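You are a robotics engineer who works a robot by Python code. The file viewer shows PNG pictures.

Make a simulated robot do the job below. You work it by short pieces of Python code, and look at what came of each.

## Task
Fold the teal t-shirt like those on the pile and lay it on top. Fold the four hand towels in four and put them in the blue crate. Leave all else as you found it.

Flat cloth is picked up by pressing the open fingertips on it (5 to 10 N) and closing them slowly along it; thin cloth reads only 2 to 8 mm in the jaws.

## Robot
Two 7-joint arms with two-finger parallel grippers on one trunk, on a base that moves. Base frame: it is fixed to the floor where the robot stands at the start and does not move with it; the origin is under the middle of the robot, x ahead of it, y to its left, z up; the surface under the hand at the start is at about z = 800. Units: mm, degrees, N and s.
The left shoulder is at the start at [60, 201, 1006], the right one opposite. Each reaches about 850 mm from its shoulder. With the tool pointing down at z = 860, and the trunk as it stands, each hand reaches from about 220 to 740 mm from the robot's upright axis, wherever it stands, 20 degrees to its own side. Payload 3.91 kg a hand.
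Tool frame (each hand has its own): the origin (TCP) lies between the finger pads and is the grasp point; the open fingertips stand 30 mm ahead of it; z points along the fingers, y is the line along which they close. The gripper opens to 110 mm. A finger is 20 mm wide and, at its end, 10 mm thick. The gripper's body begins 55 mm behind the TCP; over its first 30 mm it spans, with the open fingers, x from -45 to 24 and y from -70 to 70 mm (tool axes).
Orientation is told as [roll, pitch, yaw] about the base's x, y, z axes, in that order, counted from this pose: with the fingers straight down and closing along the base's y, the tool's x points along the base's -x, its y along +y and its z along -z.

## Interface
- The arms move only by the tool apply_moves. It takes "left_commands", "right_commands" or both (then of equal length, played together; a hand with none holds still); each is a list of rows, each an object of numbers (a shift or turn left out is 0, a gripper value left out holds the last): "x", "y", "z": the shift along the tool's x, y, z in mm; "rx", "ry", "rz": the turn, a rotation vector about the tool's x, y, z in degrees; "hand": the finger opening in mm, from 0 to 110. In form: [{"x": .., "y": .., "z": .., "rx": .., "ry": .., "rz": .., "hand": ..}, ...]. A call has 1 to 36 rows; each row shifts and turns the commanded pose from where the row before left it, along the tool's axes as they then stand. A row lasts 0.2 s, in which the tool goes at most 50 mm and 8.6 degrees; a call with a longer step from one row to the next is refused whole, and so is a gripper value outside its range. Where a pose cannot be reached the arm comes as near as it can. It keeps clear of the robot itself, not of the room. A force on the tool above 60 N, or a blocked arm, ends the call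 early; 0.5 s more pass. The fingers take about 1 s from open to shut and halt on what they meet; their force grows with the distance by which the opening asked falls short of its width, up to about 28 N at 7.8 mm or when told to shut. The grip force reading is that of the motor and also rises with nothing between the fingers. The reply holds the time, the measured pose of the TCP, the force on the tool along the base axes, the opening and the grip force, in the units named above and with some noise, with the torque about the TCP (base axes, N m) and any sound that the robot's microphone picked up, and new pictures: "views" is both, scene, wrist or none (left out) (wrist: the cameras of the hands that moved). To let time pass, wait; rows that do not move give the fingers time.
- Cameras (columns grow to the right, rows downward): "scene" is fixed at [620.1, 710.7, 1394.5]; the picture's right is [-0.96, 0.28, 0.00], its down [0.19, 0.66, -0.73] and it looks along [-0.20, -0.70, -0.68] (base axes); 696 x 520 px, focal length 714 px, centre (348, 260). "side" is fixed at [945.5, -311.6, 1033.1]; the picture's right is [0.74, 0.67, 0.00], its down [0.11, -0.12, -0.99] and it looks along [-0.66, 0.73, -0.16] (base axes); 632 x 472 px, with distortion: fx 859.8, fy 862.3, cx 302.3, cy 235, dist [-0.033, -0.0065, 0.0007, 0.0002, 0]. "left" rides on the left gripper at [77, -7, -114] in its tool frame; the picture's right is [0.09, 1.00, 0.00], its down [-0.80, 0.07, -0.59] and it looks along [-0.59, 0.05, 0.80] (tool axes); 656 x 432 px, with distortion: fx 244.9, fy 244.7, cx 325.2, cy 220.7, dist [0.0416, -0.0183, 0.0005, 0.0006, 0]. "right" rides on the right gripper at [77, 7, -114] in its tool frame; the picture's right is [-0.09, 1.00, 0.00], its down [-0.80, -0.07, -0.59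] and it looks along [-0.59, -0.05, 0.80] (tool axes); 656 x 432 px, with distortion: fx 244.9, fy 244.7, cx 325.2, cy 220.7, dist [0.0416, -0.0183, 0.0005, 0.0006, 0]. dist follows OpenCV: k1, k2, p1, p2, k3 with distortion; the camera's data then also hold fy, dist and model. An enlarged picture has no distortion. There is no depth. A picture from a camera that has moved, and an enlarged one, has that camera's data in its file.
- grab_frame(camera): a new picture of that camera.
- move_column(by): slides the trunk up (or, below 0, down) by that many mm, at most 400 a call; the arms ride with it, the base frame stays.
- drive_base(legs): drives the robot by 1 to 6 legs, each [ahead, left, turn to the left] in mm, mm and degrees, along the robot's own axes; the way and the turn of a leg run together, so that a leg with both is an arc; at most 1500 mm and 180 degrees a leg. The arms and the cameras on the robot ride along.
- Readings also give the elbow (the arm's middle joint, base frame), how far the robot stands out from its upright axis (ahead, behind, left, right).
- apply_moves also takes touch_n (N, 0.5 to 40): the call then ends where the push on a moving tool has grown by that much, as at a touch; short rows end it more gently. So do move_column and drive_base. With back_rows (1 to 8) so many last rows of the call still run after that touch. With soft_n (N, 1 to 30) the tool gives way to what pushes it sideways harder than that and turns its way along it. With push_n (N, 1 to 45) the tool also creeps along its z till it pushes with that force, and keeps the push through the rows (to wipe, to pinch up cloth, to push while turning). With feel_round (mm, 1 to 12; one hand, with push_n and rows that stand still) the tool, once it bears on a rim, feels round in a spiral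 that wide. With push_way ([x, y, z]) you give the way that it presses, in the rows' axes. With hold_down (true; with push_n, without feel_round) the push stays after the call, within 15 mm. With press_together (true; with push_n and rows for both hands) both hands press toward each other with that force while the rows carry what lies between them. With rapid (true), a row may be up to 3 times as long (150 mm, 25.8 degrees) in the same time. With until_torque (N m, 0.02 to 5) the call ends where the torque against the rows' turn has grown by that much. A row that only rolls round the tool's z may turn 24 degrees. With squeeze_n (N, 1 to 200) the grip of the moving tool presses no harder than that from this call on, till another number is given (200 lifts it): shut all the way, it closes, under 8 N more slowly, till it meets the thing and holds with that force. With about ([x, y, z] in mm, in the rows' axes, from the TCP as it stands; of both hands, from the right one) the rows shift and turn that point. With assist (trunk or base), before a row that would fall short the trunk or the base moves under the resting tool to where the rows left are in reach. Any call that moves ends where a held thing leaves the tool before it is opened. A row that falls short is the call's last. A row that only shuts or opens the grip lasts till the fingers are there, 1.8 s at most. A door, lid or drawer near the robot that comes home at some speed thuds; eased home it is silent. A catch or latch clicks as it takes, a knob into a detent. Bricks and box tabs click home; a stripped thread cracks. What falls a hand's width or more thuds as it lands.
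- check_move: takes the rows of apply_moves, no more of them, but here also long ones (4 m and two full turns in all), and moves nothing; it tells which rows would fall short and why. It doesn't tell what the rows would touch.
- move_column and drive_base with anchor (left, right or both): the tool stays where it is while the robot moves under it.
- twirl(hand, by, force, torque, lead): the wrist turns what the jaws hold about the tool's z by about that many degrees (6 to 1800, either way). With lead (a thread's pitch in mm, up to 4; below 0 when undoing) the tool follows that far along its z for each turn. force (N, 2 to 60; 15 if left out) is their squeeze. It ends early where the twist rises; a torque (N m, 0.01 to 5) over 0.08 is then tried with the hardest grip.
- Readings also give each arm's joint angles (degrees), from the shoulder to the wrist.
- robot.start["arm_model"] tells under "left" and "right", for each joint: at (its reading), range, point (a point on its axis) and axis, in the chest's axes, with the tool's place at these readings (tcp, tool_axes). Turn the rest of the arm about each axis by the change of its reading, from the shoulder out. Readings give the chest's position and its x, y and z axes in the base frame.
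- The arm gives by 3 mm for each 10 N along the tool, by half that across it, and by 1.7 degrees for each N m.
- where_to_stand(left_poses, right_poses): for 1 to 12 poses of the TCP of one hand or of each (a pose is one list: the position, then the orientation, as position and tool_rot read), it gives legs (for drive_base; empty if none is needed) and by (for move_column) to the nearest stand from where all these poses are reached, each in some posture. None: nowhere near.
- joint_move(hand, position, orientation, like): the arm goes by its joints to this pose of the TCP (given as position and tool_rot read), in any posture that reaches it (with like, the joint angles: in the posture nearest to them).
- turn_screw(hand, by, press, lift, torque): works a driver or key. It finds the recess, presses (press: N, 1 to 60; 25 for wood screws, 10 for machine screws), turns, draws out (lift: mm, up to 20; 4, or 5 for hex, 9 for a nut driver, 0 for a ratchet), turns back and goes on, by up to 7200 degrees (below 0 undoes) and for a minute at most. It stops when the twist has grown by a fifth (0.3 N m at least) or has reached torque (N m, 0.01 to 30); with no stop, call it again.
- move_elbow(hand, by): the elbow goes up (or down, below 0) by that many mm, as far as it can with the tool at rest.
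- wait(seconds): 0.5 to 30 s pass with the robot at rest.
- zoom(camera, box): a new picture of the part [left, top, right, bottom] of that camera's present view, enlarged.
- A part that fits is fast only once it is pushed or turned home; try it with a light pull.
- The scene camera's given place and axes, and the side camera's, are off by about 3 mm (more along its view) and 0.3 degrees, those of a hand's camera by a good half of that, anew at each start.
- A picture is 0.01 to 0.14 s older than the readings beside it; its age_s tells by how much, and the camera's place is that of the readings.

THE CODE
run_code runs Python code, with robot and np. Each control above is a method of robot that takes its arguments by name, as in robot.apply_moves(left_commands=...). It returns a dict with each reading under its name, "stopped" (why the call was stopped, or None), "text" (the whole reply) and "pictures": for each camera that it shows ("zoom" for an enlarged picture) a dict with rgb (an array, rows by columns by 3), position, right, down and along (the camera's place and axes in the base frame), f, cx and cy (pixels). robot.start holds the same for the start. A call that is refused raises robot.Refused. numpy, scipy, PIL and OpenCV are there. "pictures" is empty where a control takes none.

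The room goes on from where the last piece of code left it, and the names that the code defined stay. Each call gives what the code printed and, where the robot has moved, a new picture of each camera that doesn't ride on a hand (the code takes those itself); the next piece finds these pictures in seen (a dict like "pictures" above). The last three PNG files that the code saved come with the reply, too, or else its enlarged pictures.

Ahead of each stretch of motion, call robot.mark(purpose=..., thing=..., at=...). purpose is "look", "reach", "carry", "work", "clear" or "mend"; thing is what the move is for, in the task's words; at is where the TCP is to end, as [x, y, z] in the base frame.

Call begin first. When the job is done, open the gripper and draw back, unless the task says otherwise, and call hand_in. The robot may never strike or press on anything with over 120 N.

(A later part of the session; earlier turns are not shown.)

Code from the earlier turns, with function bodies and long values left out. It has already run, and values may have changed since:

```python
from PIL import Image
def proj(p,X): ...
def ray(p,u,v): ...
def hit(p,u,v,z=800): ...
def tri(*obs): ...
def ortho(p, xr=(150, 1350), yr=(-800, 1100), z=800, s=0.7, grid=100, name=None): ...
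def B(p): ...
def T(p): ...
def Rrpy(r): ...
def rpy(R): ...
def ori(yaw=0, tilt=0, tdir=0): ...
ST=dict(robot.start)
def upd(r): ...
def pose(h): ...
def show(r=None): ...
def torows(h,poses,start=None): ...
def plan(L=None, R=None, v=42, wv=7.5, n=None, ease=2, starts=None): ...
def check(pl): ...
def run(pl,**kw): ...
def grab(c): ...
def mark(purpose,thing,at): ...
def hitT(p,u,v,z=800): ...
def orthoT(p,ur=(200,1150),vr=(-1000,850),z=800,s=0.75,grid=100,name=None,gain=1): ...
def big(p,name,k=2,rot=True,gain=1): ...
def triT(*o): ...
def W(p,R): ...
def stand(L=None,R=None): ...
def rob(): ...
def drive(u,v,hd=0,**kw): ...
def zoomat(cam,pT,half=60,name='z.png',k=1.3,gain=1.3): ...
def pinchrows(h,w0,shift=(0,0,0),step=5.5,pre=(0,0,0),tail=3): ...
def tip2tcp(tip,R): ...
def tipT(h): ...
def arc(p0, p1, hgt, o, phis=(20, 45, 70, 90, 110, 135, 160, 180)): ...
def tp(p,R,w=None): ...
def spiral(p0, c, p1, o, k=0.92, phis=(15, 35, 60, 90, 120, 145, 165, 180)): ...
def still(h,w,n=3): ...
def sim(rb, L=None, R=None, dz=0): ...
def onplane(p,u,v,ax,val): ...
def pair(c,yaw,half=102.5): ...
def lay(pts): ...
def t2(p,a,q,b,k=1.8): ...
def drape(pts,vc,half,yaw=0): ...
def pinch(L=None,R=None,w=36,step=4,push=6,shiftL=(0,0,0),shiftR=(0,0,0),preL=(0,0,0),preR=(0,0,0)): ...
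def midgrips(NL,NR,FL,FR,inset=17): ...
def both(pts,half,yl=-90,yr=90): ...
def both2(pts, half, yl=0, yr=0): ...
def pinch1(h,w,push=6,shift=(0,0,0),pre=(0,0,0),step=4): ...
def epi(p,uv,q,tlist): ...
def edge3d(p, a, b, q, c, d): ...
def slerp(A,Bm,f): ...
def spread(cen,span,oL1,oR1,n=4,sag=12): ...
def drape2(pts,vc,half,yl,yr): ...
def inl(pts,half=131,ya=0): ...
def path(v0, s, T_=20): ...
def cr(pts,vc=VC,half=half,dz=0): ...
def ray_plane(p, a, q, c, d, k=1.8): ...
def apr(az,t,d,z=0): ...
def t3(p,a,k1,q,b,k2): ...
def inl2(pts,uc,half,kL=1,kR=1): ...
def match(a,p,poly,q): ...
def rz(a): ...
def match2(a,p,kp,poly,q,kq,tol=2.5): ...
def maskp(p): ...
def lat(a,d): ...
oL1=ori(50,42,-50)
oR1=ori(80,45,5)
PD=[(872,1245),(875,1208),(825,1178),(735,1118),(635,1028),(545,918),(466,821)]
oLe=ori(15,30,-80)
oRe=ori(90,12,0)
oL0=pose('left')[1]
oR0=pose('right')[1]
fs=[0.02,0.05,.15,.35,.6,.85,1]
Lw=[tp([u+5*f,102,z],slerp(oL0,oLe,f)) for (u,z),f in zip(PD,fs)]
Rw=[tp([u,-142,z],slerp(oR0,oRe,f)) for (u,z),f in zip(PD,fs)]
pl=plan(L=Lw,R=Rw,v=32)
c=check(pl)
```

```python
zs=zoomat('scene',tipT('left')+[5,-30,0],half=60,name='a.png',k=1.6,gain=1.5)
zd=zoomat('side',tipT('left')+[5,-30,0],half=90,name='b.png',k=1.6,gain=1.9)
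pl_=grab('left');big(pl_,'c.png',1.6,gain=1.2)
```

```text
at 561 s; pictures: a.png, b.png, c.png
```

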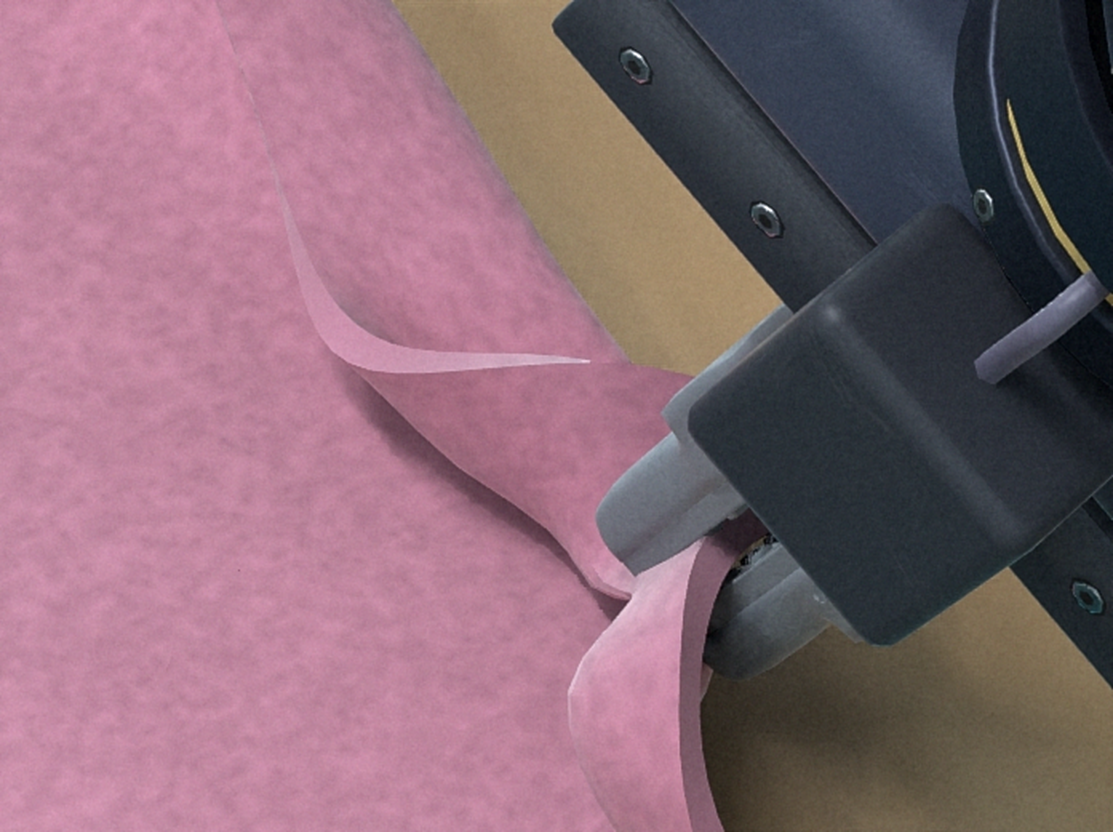

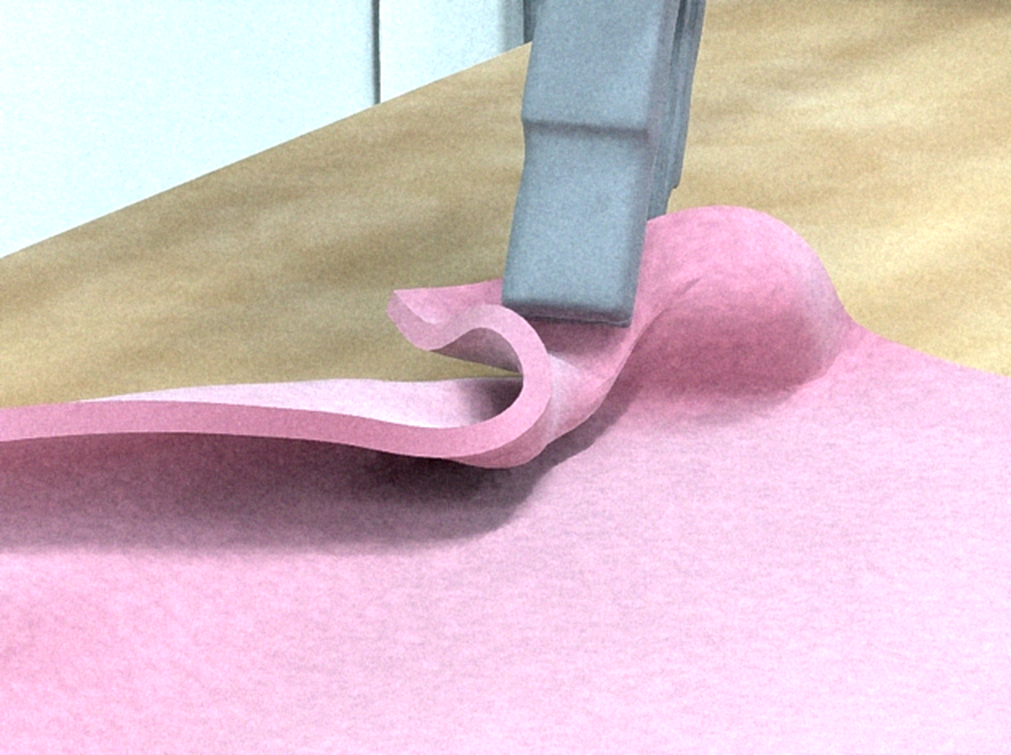

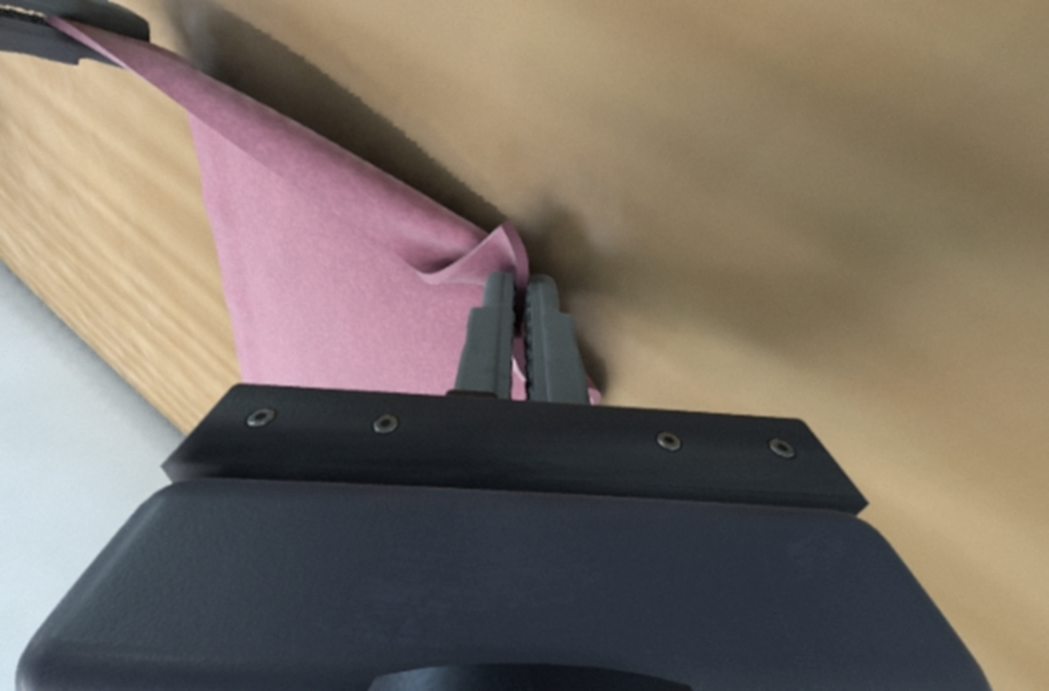

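```python
l0,r0=tipT('left'),tipT('right');oL=pose('left')[1];oR=pose('right')[1]
L1=[tp(l0+[-6,6,4],oL,32)];R1=[tp(r0+[-8,0,1],oR,36)]
L2=[tp(l0+[-12,35,45],ori(10,24,-80),36),tp([540,150,925],ori(-35,10,-90),36),tp([662,122,895],ori(-90),36)]
R2=[tp(r0+[-14,0,48],ori(90,8,0),36),tp([540,-142,915],ori(90,3,0),36),tp([662,-142,895],ori(90),36)]
c=check(plan(L=L1+L2,R=R1+R2))
if 'every row' in c['text']:
    mark('clear','pink hand towel',[455,150,890])
    r=run(plan(L=L1,R=R1,n=4))
    mark('reach','pink hand towel',[662,122,925])
    r=run(plan(L=L2,R=R2)); show(r)
    pl_=grab('left');pr_=grab('right');ps_=grab('scene')
    orthoT(pl_,(380,930),(-230,220),z=804,s=1.6,grid=50,name='a.png',gain=1.1)
    orthoT(pr_,(380,930),(-230,220),z=804,s=1.6,grid=50,name='b.png',gain=1.1)
    orthoT(ps_,(380,930),(-230,220),z=804,s=1.6,grid=50,name='c.png',gain=1.3)
```

```text
18 rows: every row is in reach
left T [661.8 121.9 925. ] rpyT [  0.1   0.  -90. ] F [-0.6 -0.3 -0.4] w 35.7 gf 0.1 q [-29.8, 56.6, -38.5, 91.1, 17.0, 42.2, -97.4] elb [ 450.   95. 1362.]
right T [ 662.2 -141.9  925.3] rpyT [-0.1 -0.4 90.1] F [0.1 0.1 0.1] w 36.0 gf 0.0 q [-28.6, 56.1, -26.6, 89.0, 3.9, 42.0, -80.9] elb [ 452. -178. 1362.]
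t 567.8 robot [144.2 -40.1] 0.2 chest z 1138.9 [570.0, 290.0, 300.0, 300.0]
at 568 s; pictures: scene, side, a.png, b.png, c.png
```

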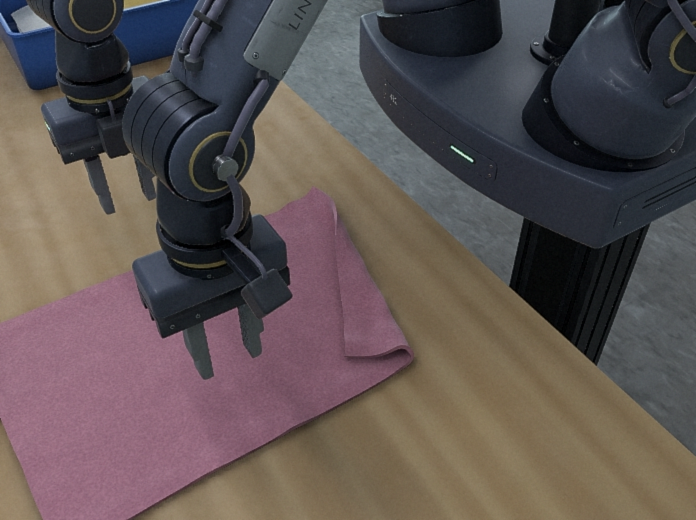

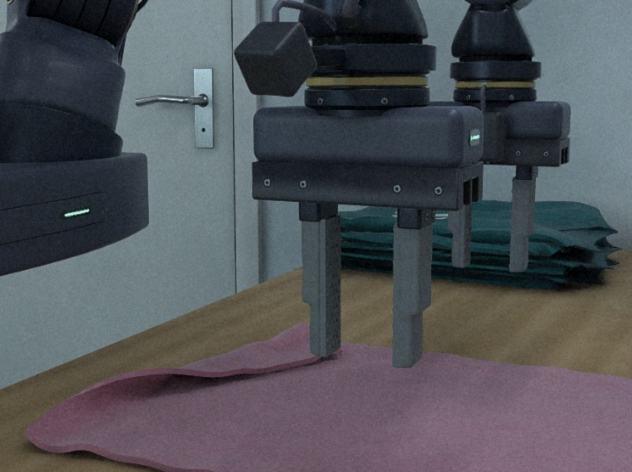

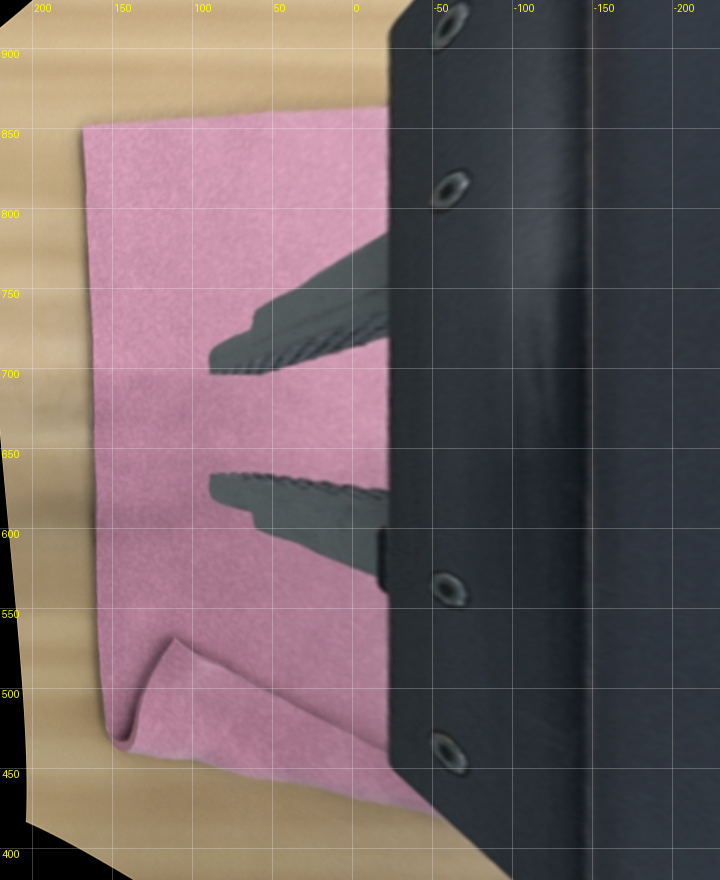

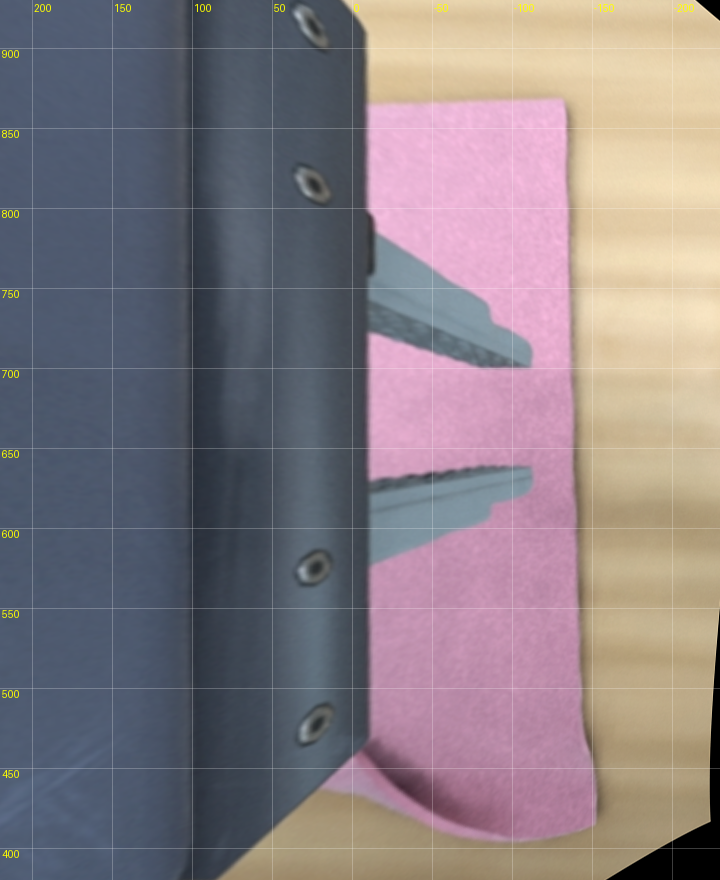

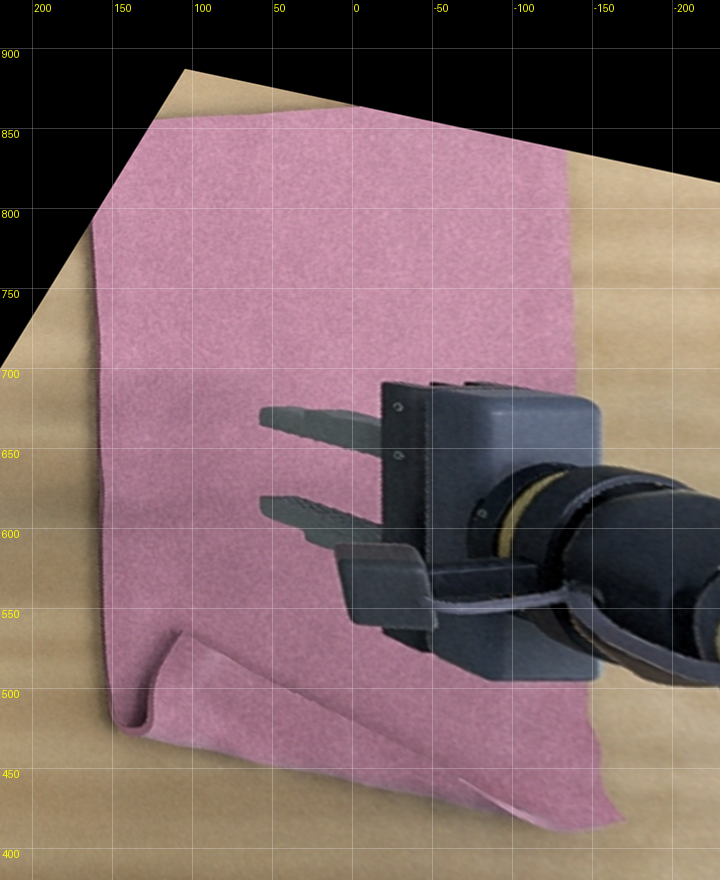

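```python
half=131.5;ya=3.2;cP=[640.5,11.5]
Lq,Rq=both([(cP+[811],ya,0)],half)
Lq=[(Lq[0][0],Lq[0][1],48)];Rq=[(Rq[0][0],Rq[0][1],48)]
pts=[([645,8,900],3,0),([690,-5,1000],1.5,3),([735,-15,1062],0,8)]
Lu,Ru=both(pts,half-1)
dr=[([738,-15,1020],0,14),([708,-15,997],0,18),([653,-15,967],0,20),([573,-15,907],0,18),([513,-15,850],0,14),([483,-15,820],0,12)]
Ld,Rd=both(dr,half-1)
c=check(plan(L=Lq+Lu+Ld,R=Rq+Ru+Rd,v=30))
if 'every row' in c['text']:
    mark('reach','pink hand towel',Lq[0][0])
    r=run(plan(L=Lq,R=Rq,v=28))
    mark('work','pink hand towel',Lq[0][0]-[0,0,7])
    r=pinch(True,True,w=48,step=5,push=7,preL=(0,0,-4),preR=(0,0,-4))
    if min(ST['left_grip_width'],ST['right_grip_width'])>2.5:
        mark('work','pink hand towel',Lu[-1][0])
        r=run(plan(L=Lu,R=Ru,v=32)); show(r)
        pl_=grab('left');pr_=grab('right'); big(pl_,'a.png',1.5);big(pr_,'b.png',1.5)
```

```text
27 rows: every row is in reach
left T [633.8 142.9 833.5] rpyT [  0.1   0.  -86.4] F [0.1 0.1 7. ] w 6.3 gf 7.0 q [-21.6, 64.3, -33.4, 95.3, 21.0, 28.0, -100.2] elb [ 488.  108. 1315.]
right T [ 648.8 -119.2  833.8] rpyT [ 0.  -0.1 93.2] F [ 0.8 -0.   7.1] w 5.9 gf 10.1 q [-26.5, 68.1, -23.9, 87.9, 5.4, 31.6, -81.9] elb [ 485. -151. 1305.]
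t 579.0 robot [144.2 -40.1] 0.2 chest z 1138.3 [560.0, 290.0, 290.0, 300.0]
left T [ 730.   115.1 1089.1] rpyT [  7.7   0.  -90.2] F [-0.3 -0.2 -0.7] w 5.6 gf 5.5 q [-35.9, 47.6, -44.5, 73.7, 12.2, 61.8, -92.6] elb [ 407.  104. 1403.]
right T [ 730.3 -145.2 1089.5] rpyT [-8.   0.3 89.8] F [ 0.3  0.  -0.2] w 4.5 gf 27.7 q [-33.5, 46.6, -30.9, 72.0, 0.5, 61.6, -79.6] elb [ 410. -193. 1403.]
t 581.8 robot [144.2 -40.1] 0.2 chest z 1138.1 [630.0, 290.0, 300.0, 300.0]
at 582 s; pictures: scene, side, a.png, b.png
```

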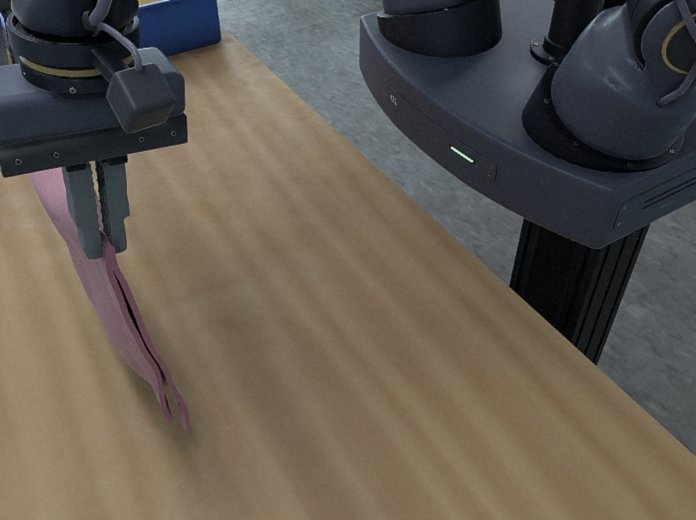

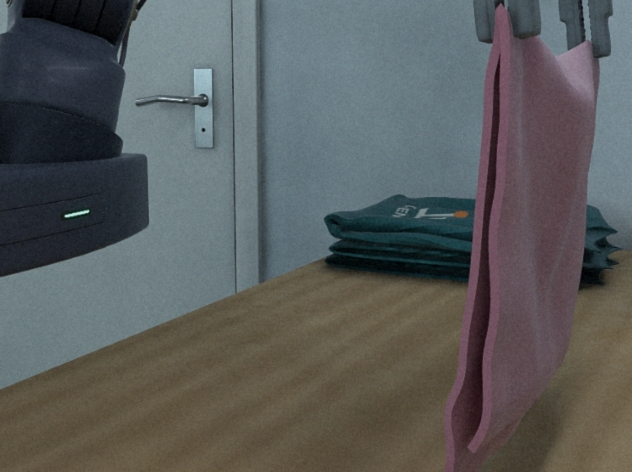

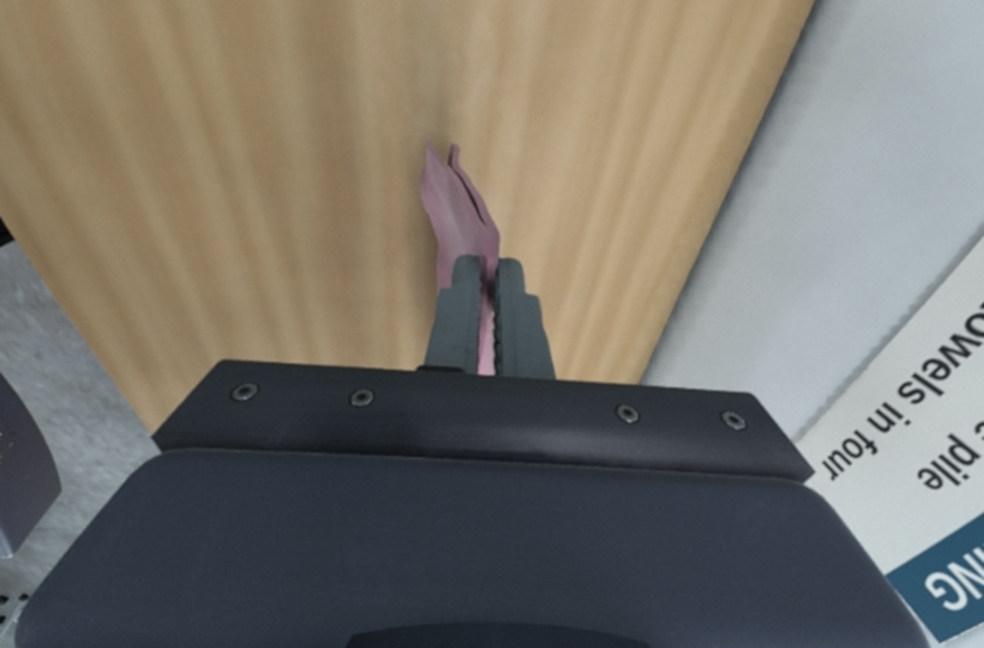

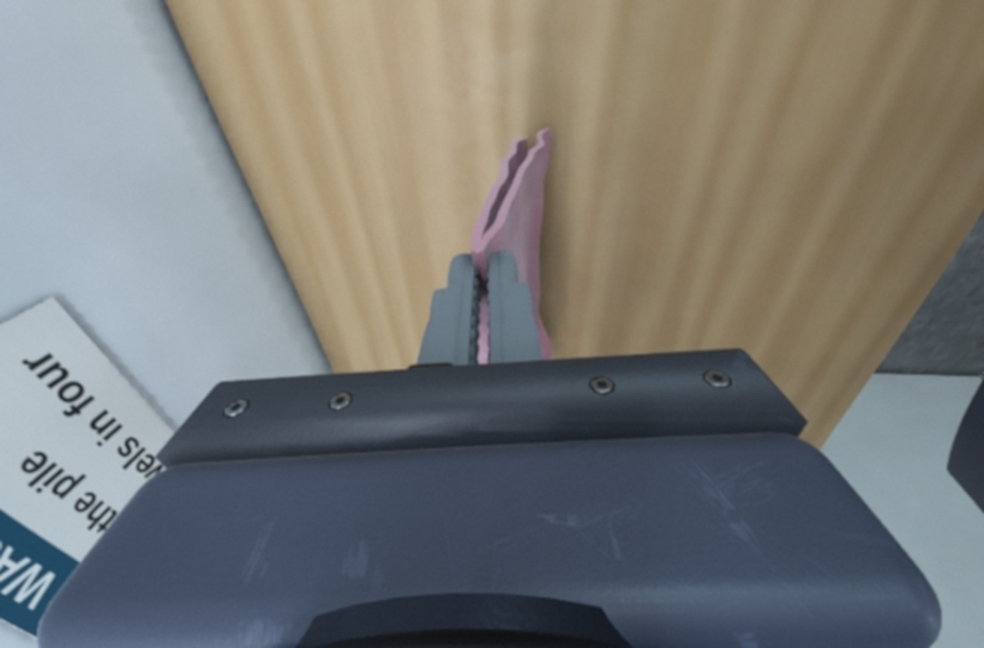

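```python
dr=[([742,-15,1024],0,14),([712,-15,1000],0,18),([657,-15,968],0,20),([577,-15,908],0,18),([520,-15,851],0,14),([492,-15,820],0,12)]
Ld,Rd=both(dr,half-1)
mark('work','pink hand towel',Ld[-1][0])
r=run(plan(L=Ld,R=Rd,v=28)); show(r)
```

```text
left T [486.6 116.  848.1] rpyT [ 12.2   0.  -90.1] F [-0.1 -0.2 -0.1] w 5.6 gf 5.2 q [-24.9, 54.9, -22.8, 133.7, 13.5, -15.0, -92.9] elb [ 455.  120. 1361.]
right T [ 485.1 -145.2  849.6] rpyT [-12.2  -0.2  90.1] F [ 0.1 -0.3  0.4] w 4.2 gf 28.2 q [-39.8, 59.9, -26.8, 131.6, 0.5, -11.5, -66.6] elb [ 430. -123. 1362.]
t 585.5 robot [144.2 -40.1] 0.2 chest z 1138.1 [380.0, 290.0, 300.0, 300.0]
at 585 s; pictures: scene, side
```

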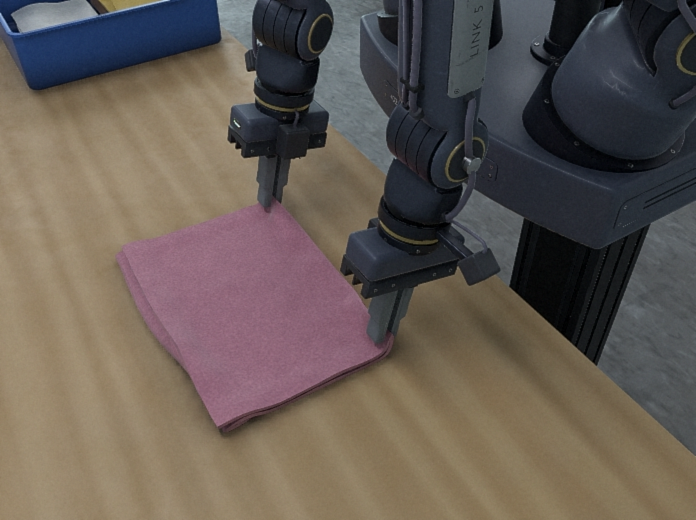

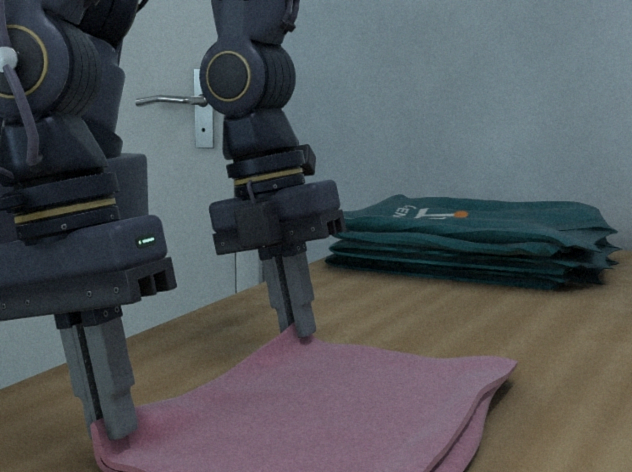

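```python
zs=zoomat('scene',[690,110,810],half=70,name='a.png',k=1.6,gain=1.6)
zd=zoomat('side',[690,20,810],half=130,name='b.png',k=1.8,gain=1.9)
zr=zoomat('right',[680,-130,810],half=80,name='c.png',k=1.6,gain=1.2)
```

```text
at 585 s; pictures: a.png, b.png, c.png
```

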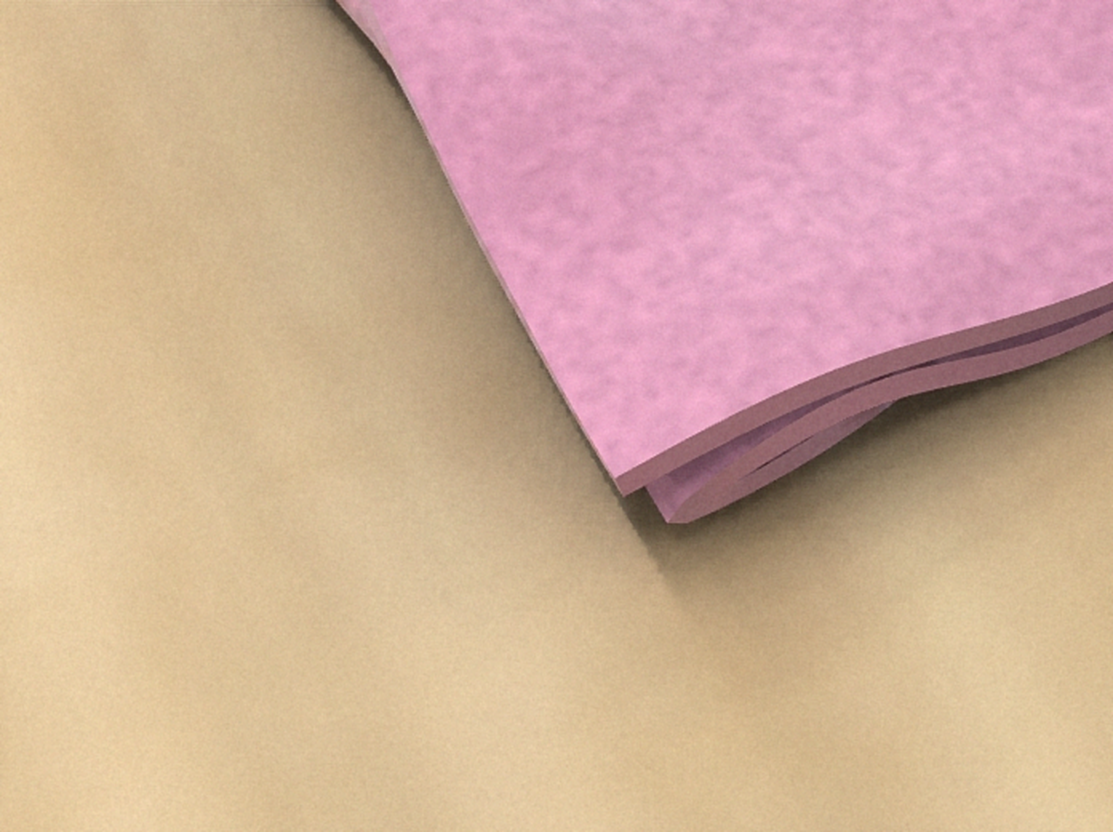

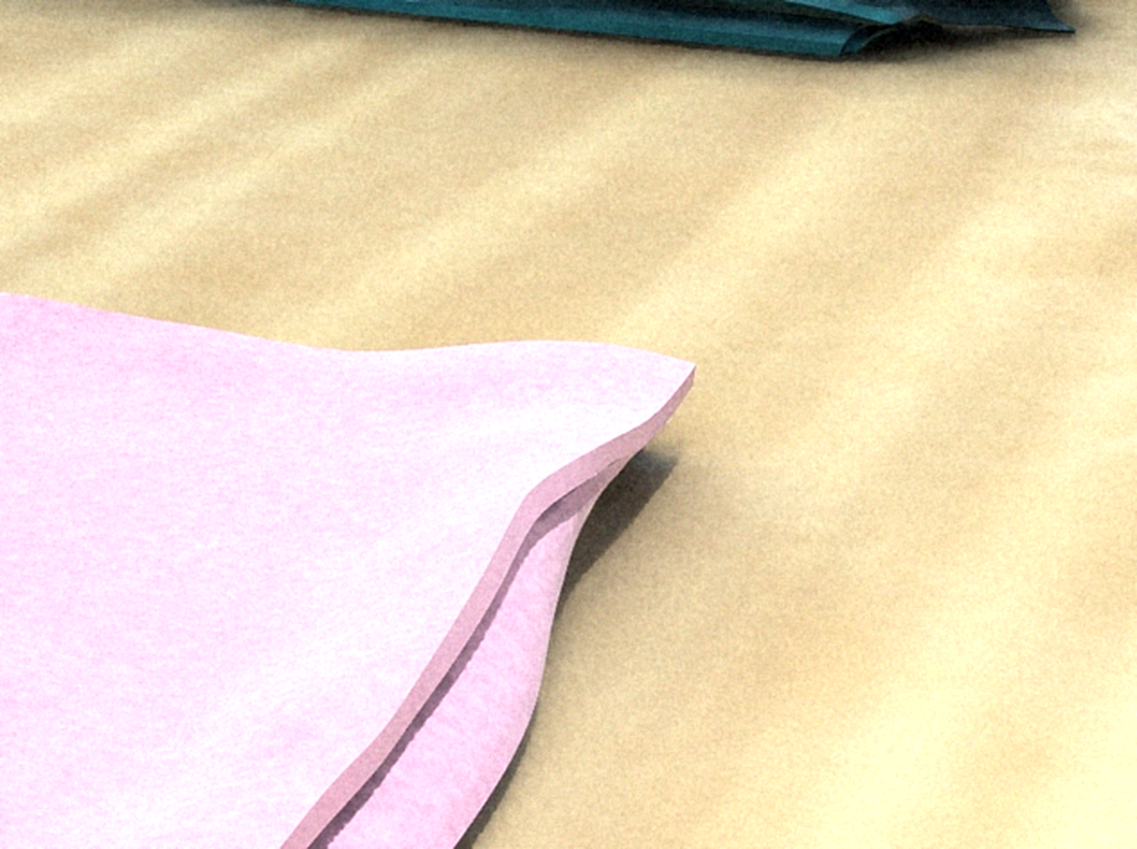

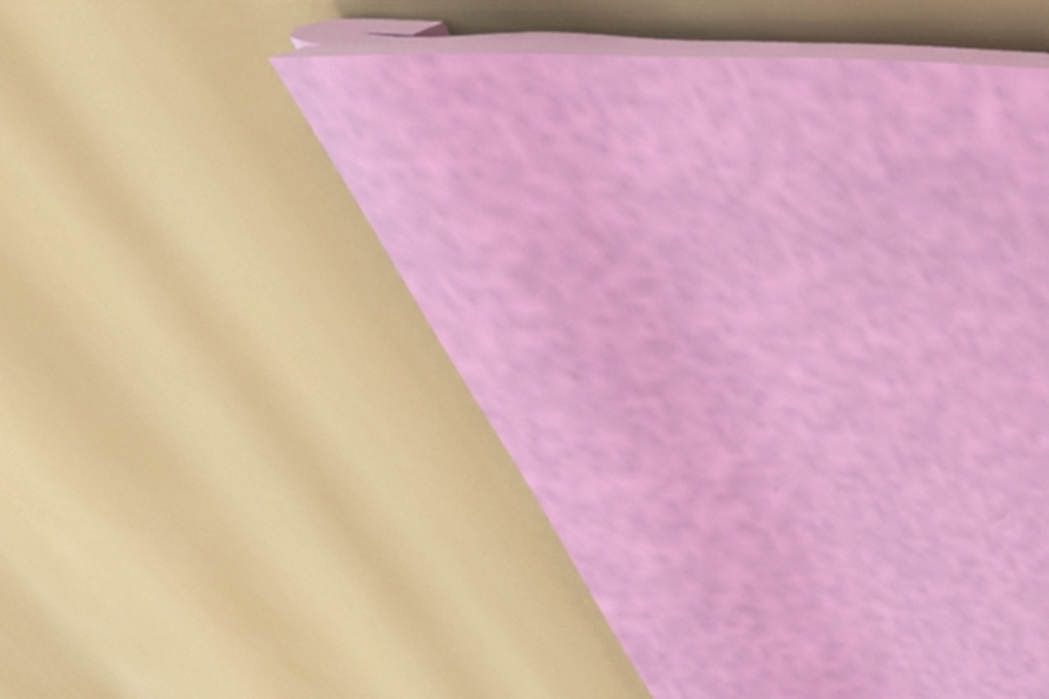

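```python
Lu,Ru=both([([540,-15,900],0,10),([640,-15,1020],0,10),([715,-15,1090],0,14)],half-1)
mark('mend','pink hand towel',Lu[-1][0])
r=run(plan(L=Lu,R=Ru,v=30)); show(r)
zs=zoomat('scene',[712,135,880],half=70,name='a.png',k=1.5,gain=1.6)
zd=zoomat('side',[712,-165,900],half=130,name='b.png',k=1.5,gain=1.9)
zl=zoomat('left',[712,135,880],half=45,name='c.png',k=1.5,gain=1.2)
zr=zoomat('right',[712,-165,880],half=45,name='d.png',k=1.5,gain=1.2)
Image.fromarray(np.hstack([np.array(Image.open('c.png')),np.array(Image.open('d.png'))])).resize((1476,492)).save('c.png')
for n in('a.png','b.png','c.png'): Image.open(n).copy().save(n)
```

```text
left T [ 708.2  115.2 1119.3] rpyT [ 13.8  -0.1 -89.9] F [-0.1 -0.3 -0.6] w 5.6 gf 5.2 q [-43.5, 40.8, -49.0, 82.6, 10.7, 55.2, -91.7] elb [ 365.  108. 1431.]
right T [ 709.3 -145.1 1118.3] rpyT [-13.7   0.2  90.2] F [ 0.3  0.  -0.7] w 4.2 gf 28.1 q [-39.1, 39.5, -33.1, 80.4, -2.7, 55.7, -77.2] elb [ 372. -202. 1430.]
t 588.6 robot [144.2 -40.1] 0.2 chest z 1138.3 [610.0, 290.0, 300.0, 300.0]
at 591 s; pictures: scene, side, a.png, b.png, c.png
```

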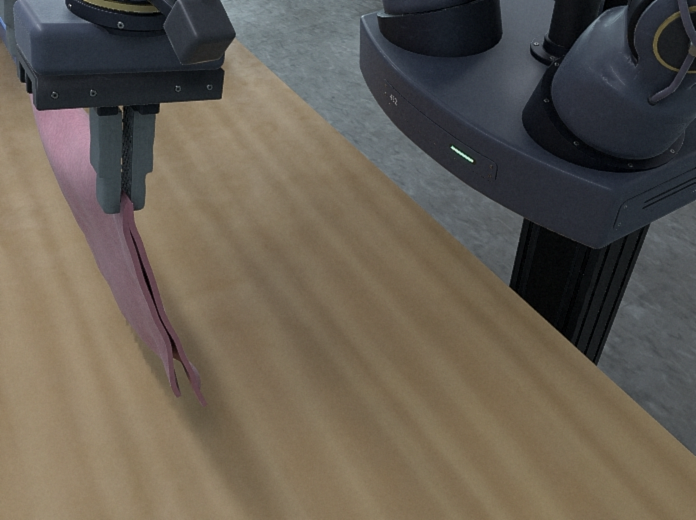

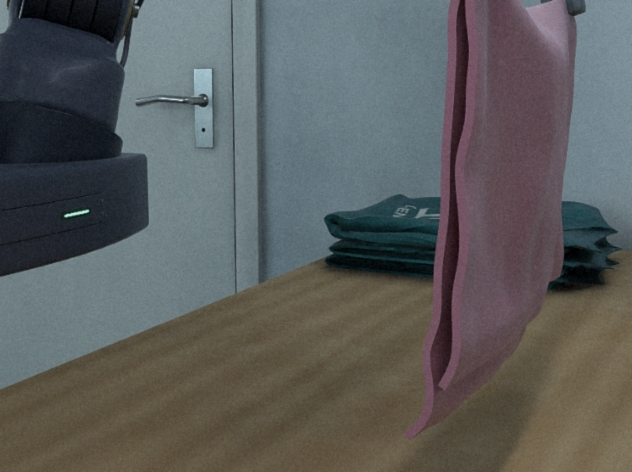

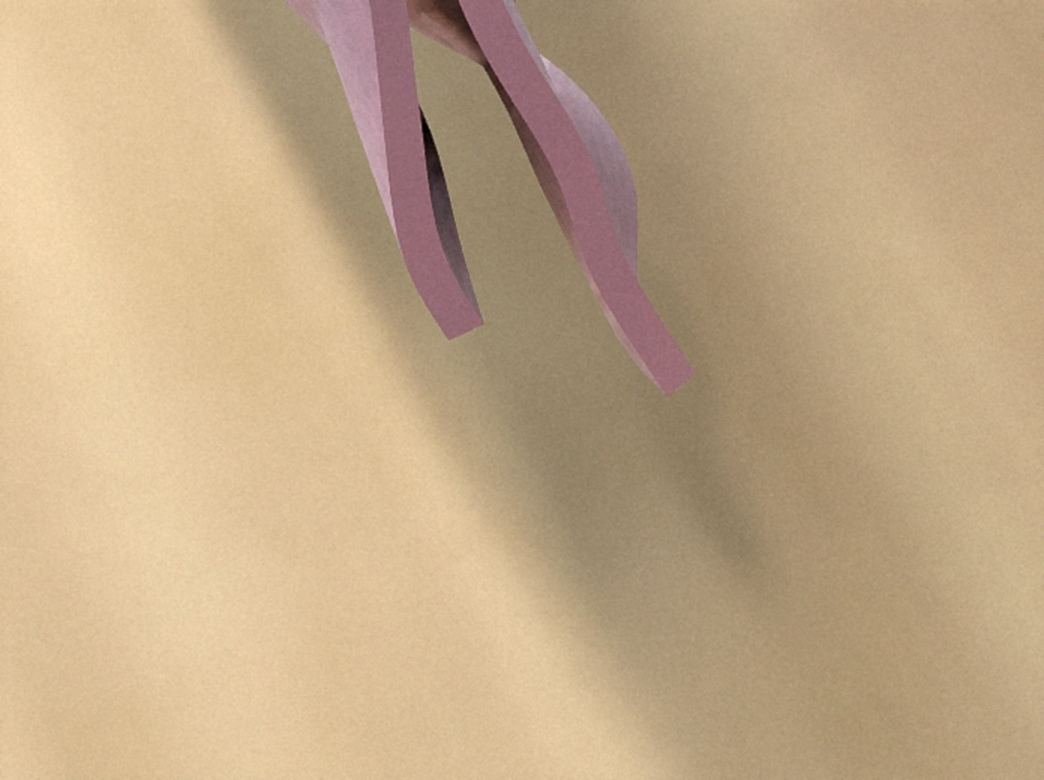

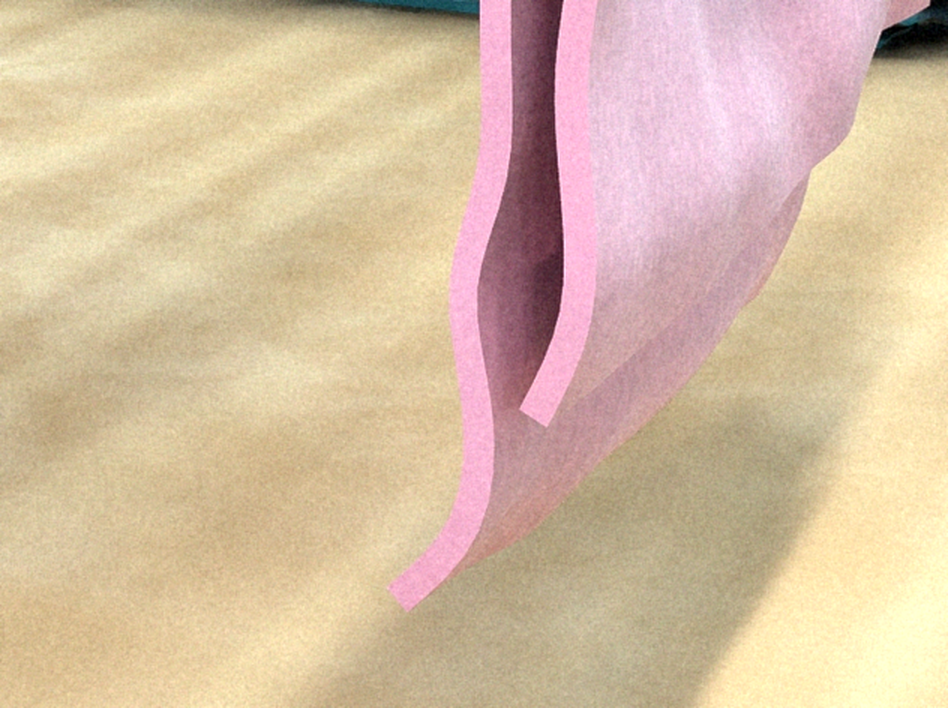

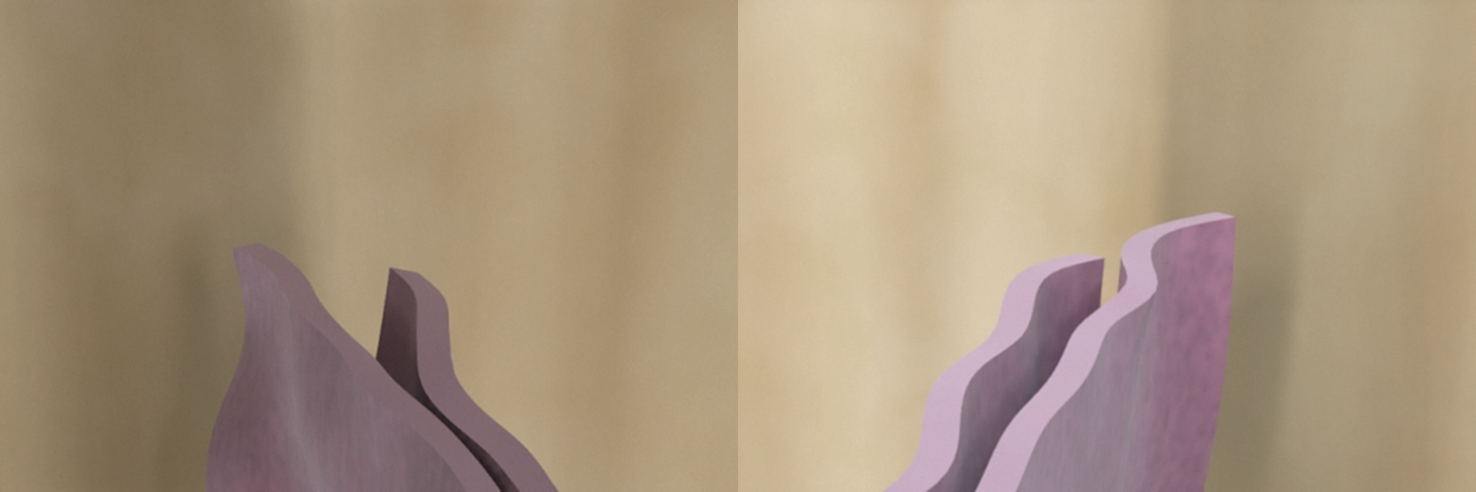

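```python
k=1.5*738/984
print('right near',t3(zd,(398,600),1.5,zr,(1226-738,215),k),'far',t3(zd,(534,418),1.5,zr,(1096-738,257),k))
print('left near',t3(zs,(681,384),1.5,zl,(245,246),k),'far',t3(zs,(466,331),1.5,zl,(404,270),k))
print(tipT('left'),tipT('right'))
```

```text
right near (array([ 698.7, -164.8,  862.7]), array([3.5, 3.5])) far (array([ 716.3, -164.4,  891.1]), array([3.9, 3.9]))
left near (array([693.8, 131.5, 864. ]), array([0.2, 0.2])) far (array([716.2, 134. , 893.6]), array([0.8, 0.8]))
[ 715.36693896  115.12687679 1090.16601598] [ 716.44744795 -145.15605014 1089.15370397]
at 591 s; pictures: none, as the robot has not moved
```

```python
dr=[([600,-15,1075],0,3),([535,-15,1045],0,-8),([522,-15,1016],0,-13),([550,-15,987],0,-16),([605,-15,947],0,-16),([675,-15,887],0,-14),([728,-15,838],0,-12),([748,-15,820],0,-10)]
Ld,Rd=both(dr,half-1)
pl=plan(L=Ld,R=Rd,v=28);c=check(pl)
if 'every row' in c['text']:
    mark('mend','pink hand towel',Ld[-1][0])
    r=run(pl); show(r)
    ps_=grab('scene');orthoT(ps_,(430,830),(-230,220),z=806,s=2,grid=50,name='c.png',gain=1.3)
    zd=zoomat('side',[540,-165,810],half=130,name='b.png',k=1.5,gain=1.9)
```

```text
21 rows: every row is in reach
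left T [754.1 116.4 849.8] rpyT [-10.1   0.1 -90.1] F [-0.8 -0.3 -0.9] w 5.2 gf 5.6 q [-15.7, 80.1, -36.7, 49.8, 18.5, 66.9, -93.5] elb [ 526.   98. 1224.]
right T [ 752.8 -145.3  849.6] rpyT [10.  -0.4 89.8] F [-0.   0.3  0. ] w 4.2 gf 28.2 q [-15.8, 80.0, -26.1, 48.1, 8.7, 66.6, -84.6] elb [ 525. -175. 1224.]
t 595.3 robot [144.2 -40.1] 0.2 chest z 1137.8 [690.0, 290.0, 290.0, 290.0]
at 595 s; pictures: scene, side, c.png, b.png
```

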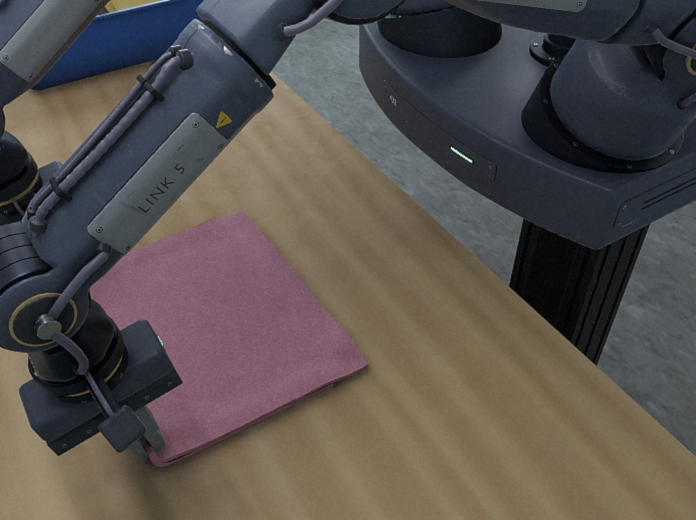

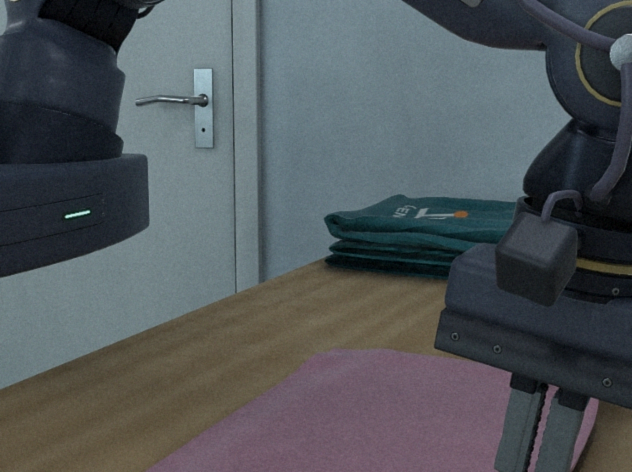

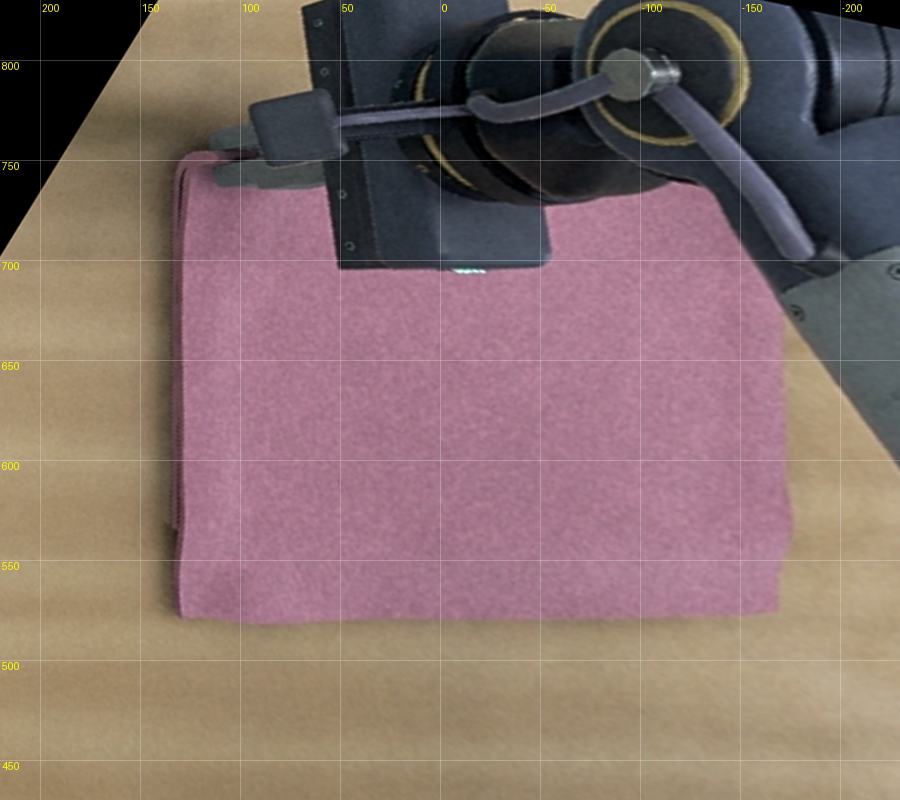

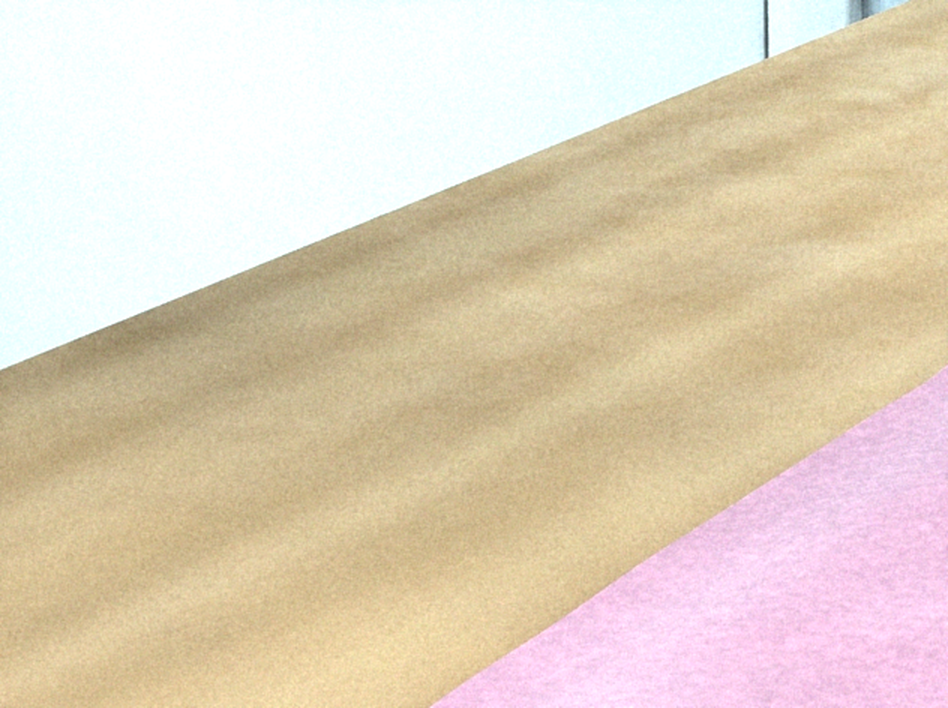

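```python
l0,r0=tipT('left'),tipT('right');oL=pose('left')[1];oR=pose('right')[1]
L1=[tp(l0+[6,0,0],oL,26)];R1=[tp(r0+[6,0,0],oR,26)]
L2=[tp(l0+[14,0,30],oL,26),tp([700,110,890],ori(-65,5,180),38),tp([590,97,885],ori(-18),38),tp([539,93,850],ori(0),38)]
R2=[tp(r0+[14,0,30],oR,26),tp([700,-142,890],ori(65,5,180),38),tp([590,-132,885],ori(18),38),tp([539,-128,850],ori(0),38)]
arc=[(560,880,0),(640,958,-5),(748,998,-10),(700,985,-8),(640,940,-4),(600,880,0),(583,824,0)]
La,Ra=drape2(arc,-17.5,94,0,0)
c=check(plan(L=L1+L2+La,R=R1+R2+Ra))
if 'every row' in c['text']:
    mark('clear','pink hand towel',[767,115,880])
    r=run(plan(L=L1,R=R1,n=3))
    mark('mend','pink hand towel',[539,93,880])
    r=run(plan(L=L2,R=R2)); show(r)
    pl_=grab('left');pr_=grab('right')
    orthoT(pl_,(470,700),(-200,180),z=805,s=2.6,grid=25,name='a.png',gain=1.1)
    orthoT(pr_,(470,700),(-200,180),z=805,s=2.6,grid=25,name='b.png',gain=1.1)
    zs=zoomat('scene',[560,130,806],half=55,name='c.png',k=1.4,gain=1.6)
```

```text
28 rows: every row is in reach
left T [540.   93.2 880.2] rpyT [0.3 0.2 0.3] F [-0.3 -0.1 -0.6] w 38.5 gf 0.1 q [-39.6, 56.9, -38.6, 116.0, 32.0, 22.7, -15.8] elb [ 423.   57. 1374.]
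right T [ 538.2 -128.2  879.4] rpyT [-0.4  0.  -0.2] F [0.4 0.2 0.1] w 38.1 gf 0.0 q [-47.5, 61.2, -40.4, 114.2, 39.0, 25.5, -14.5] elb [ 405.  -91. 1366.]
t 600.6 robot [144.2 -40.1] 0.2 chest z 1138.4 [450.0, 290.0, 300.0, 300.0]
at 601 s; pictures: scene, side, a.png, b.png, c.png
```

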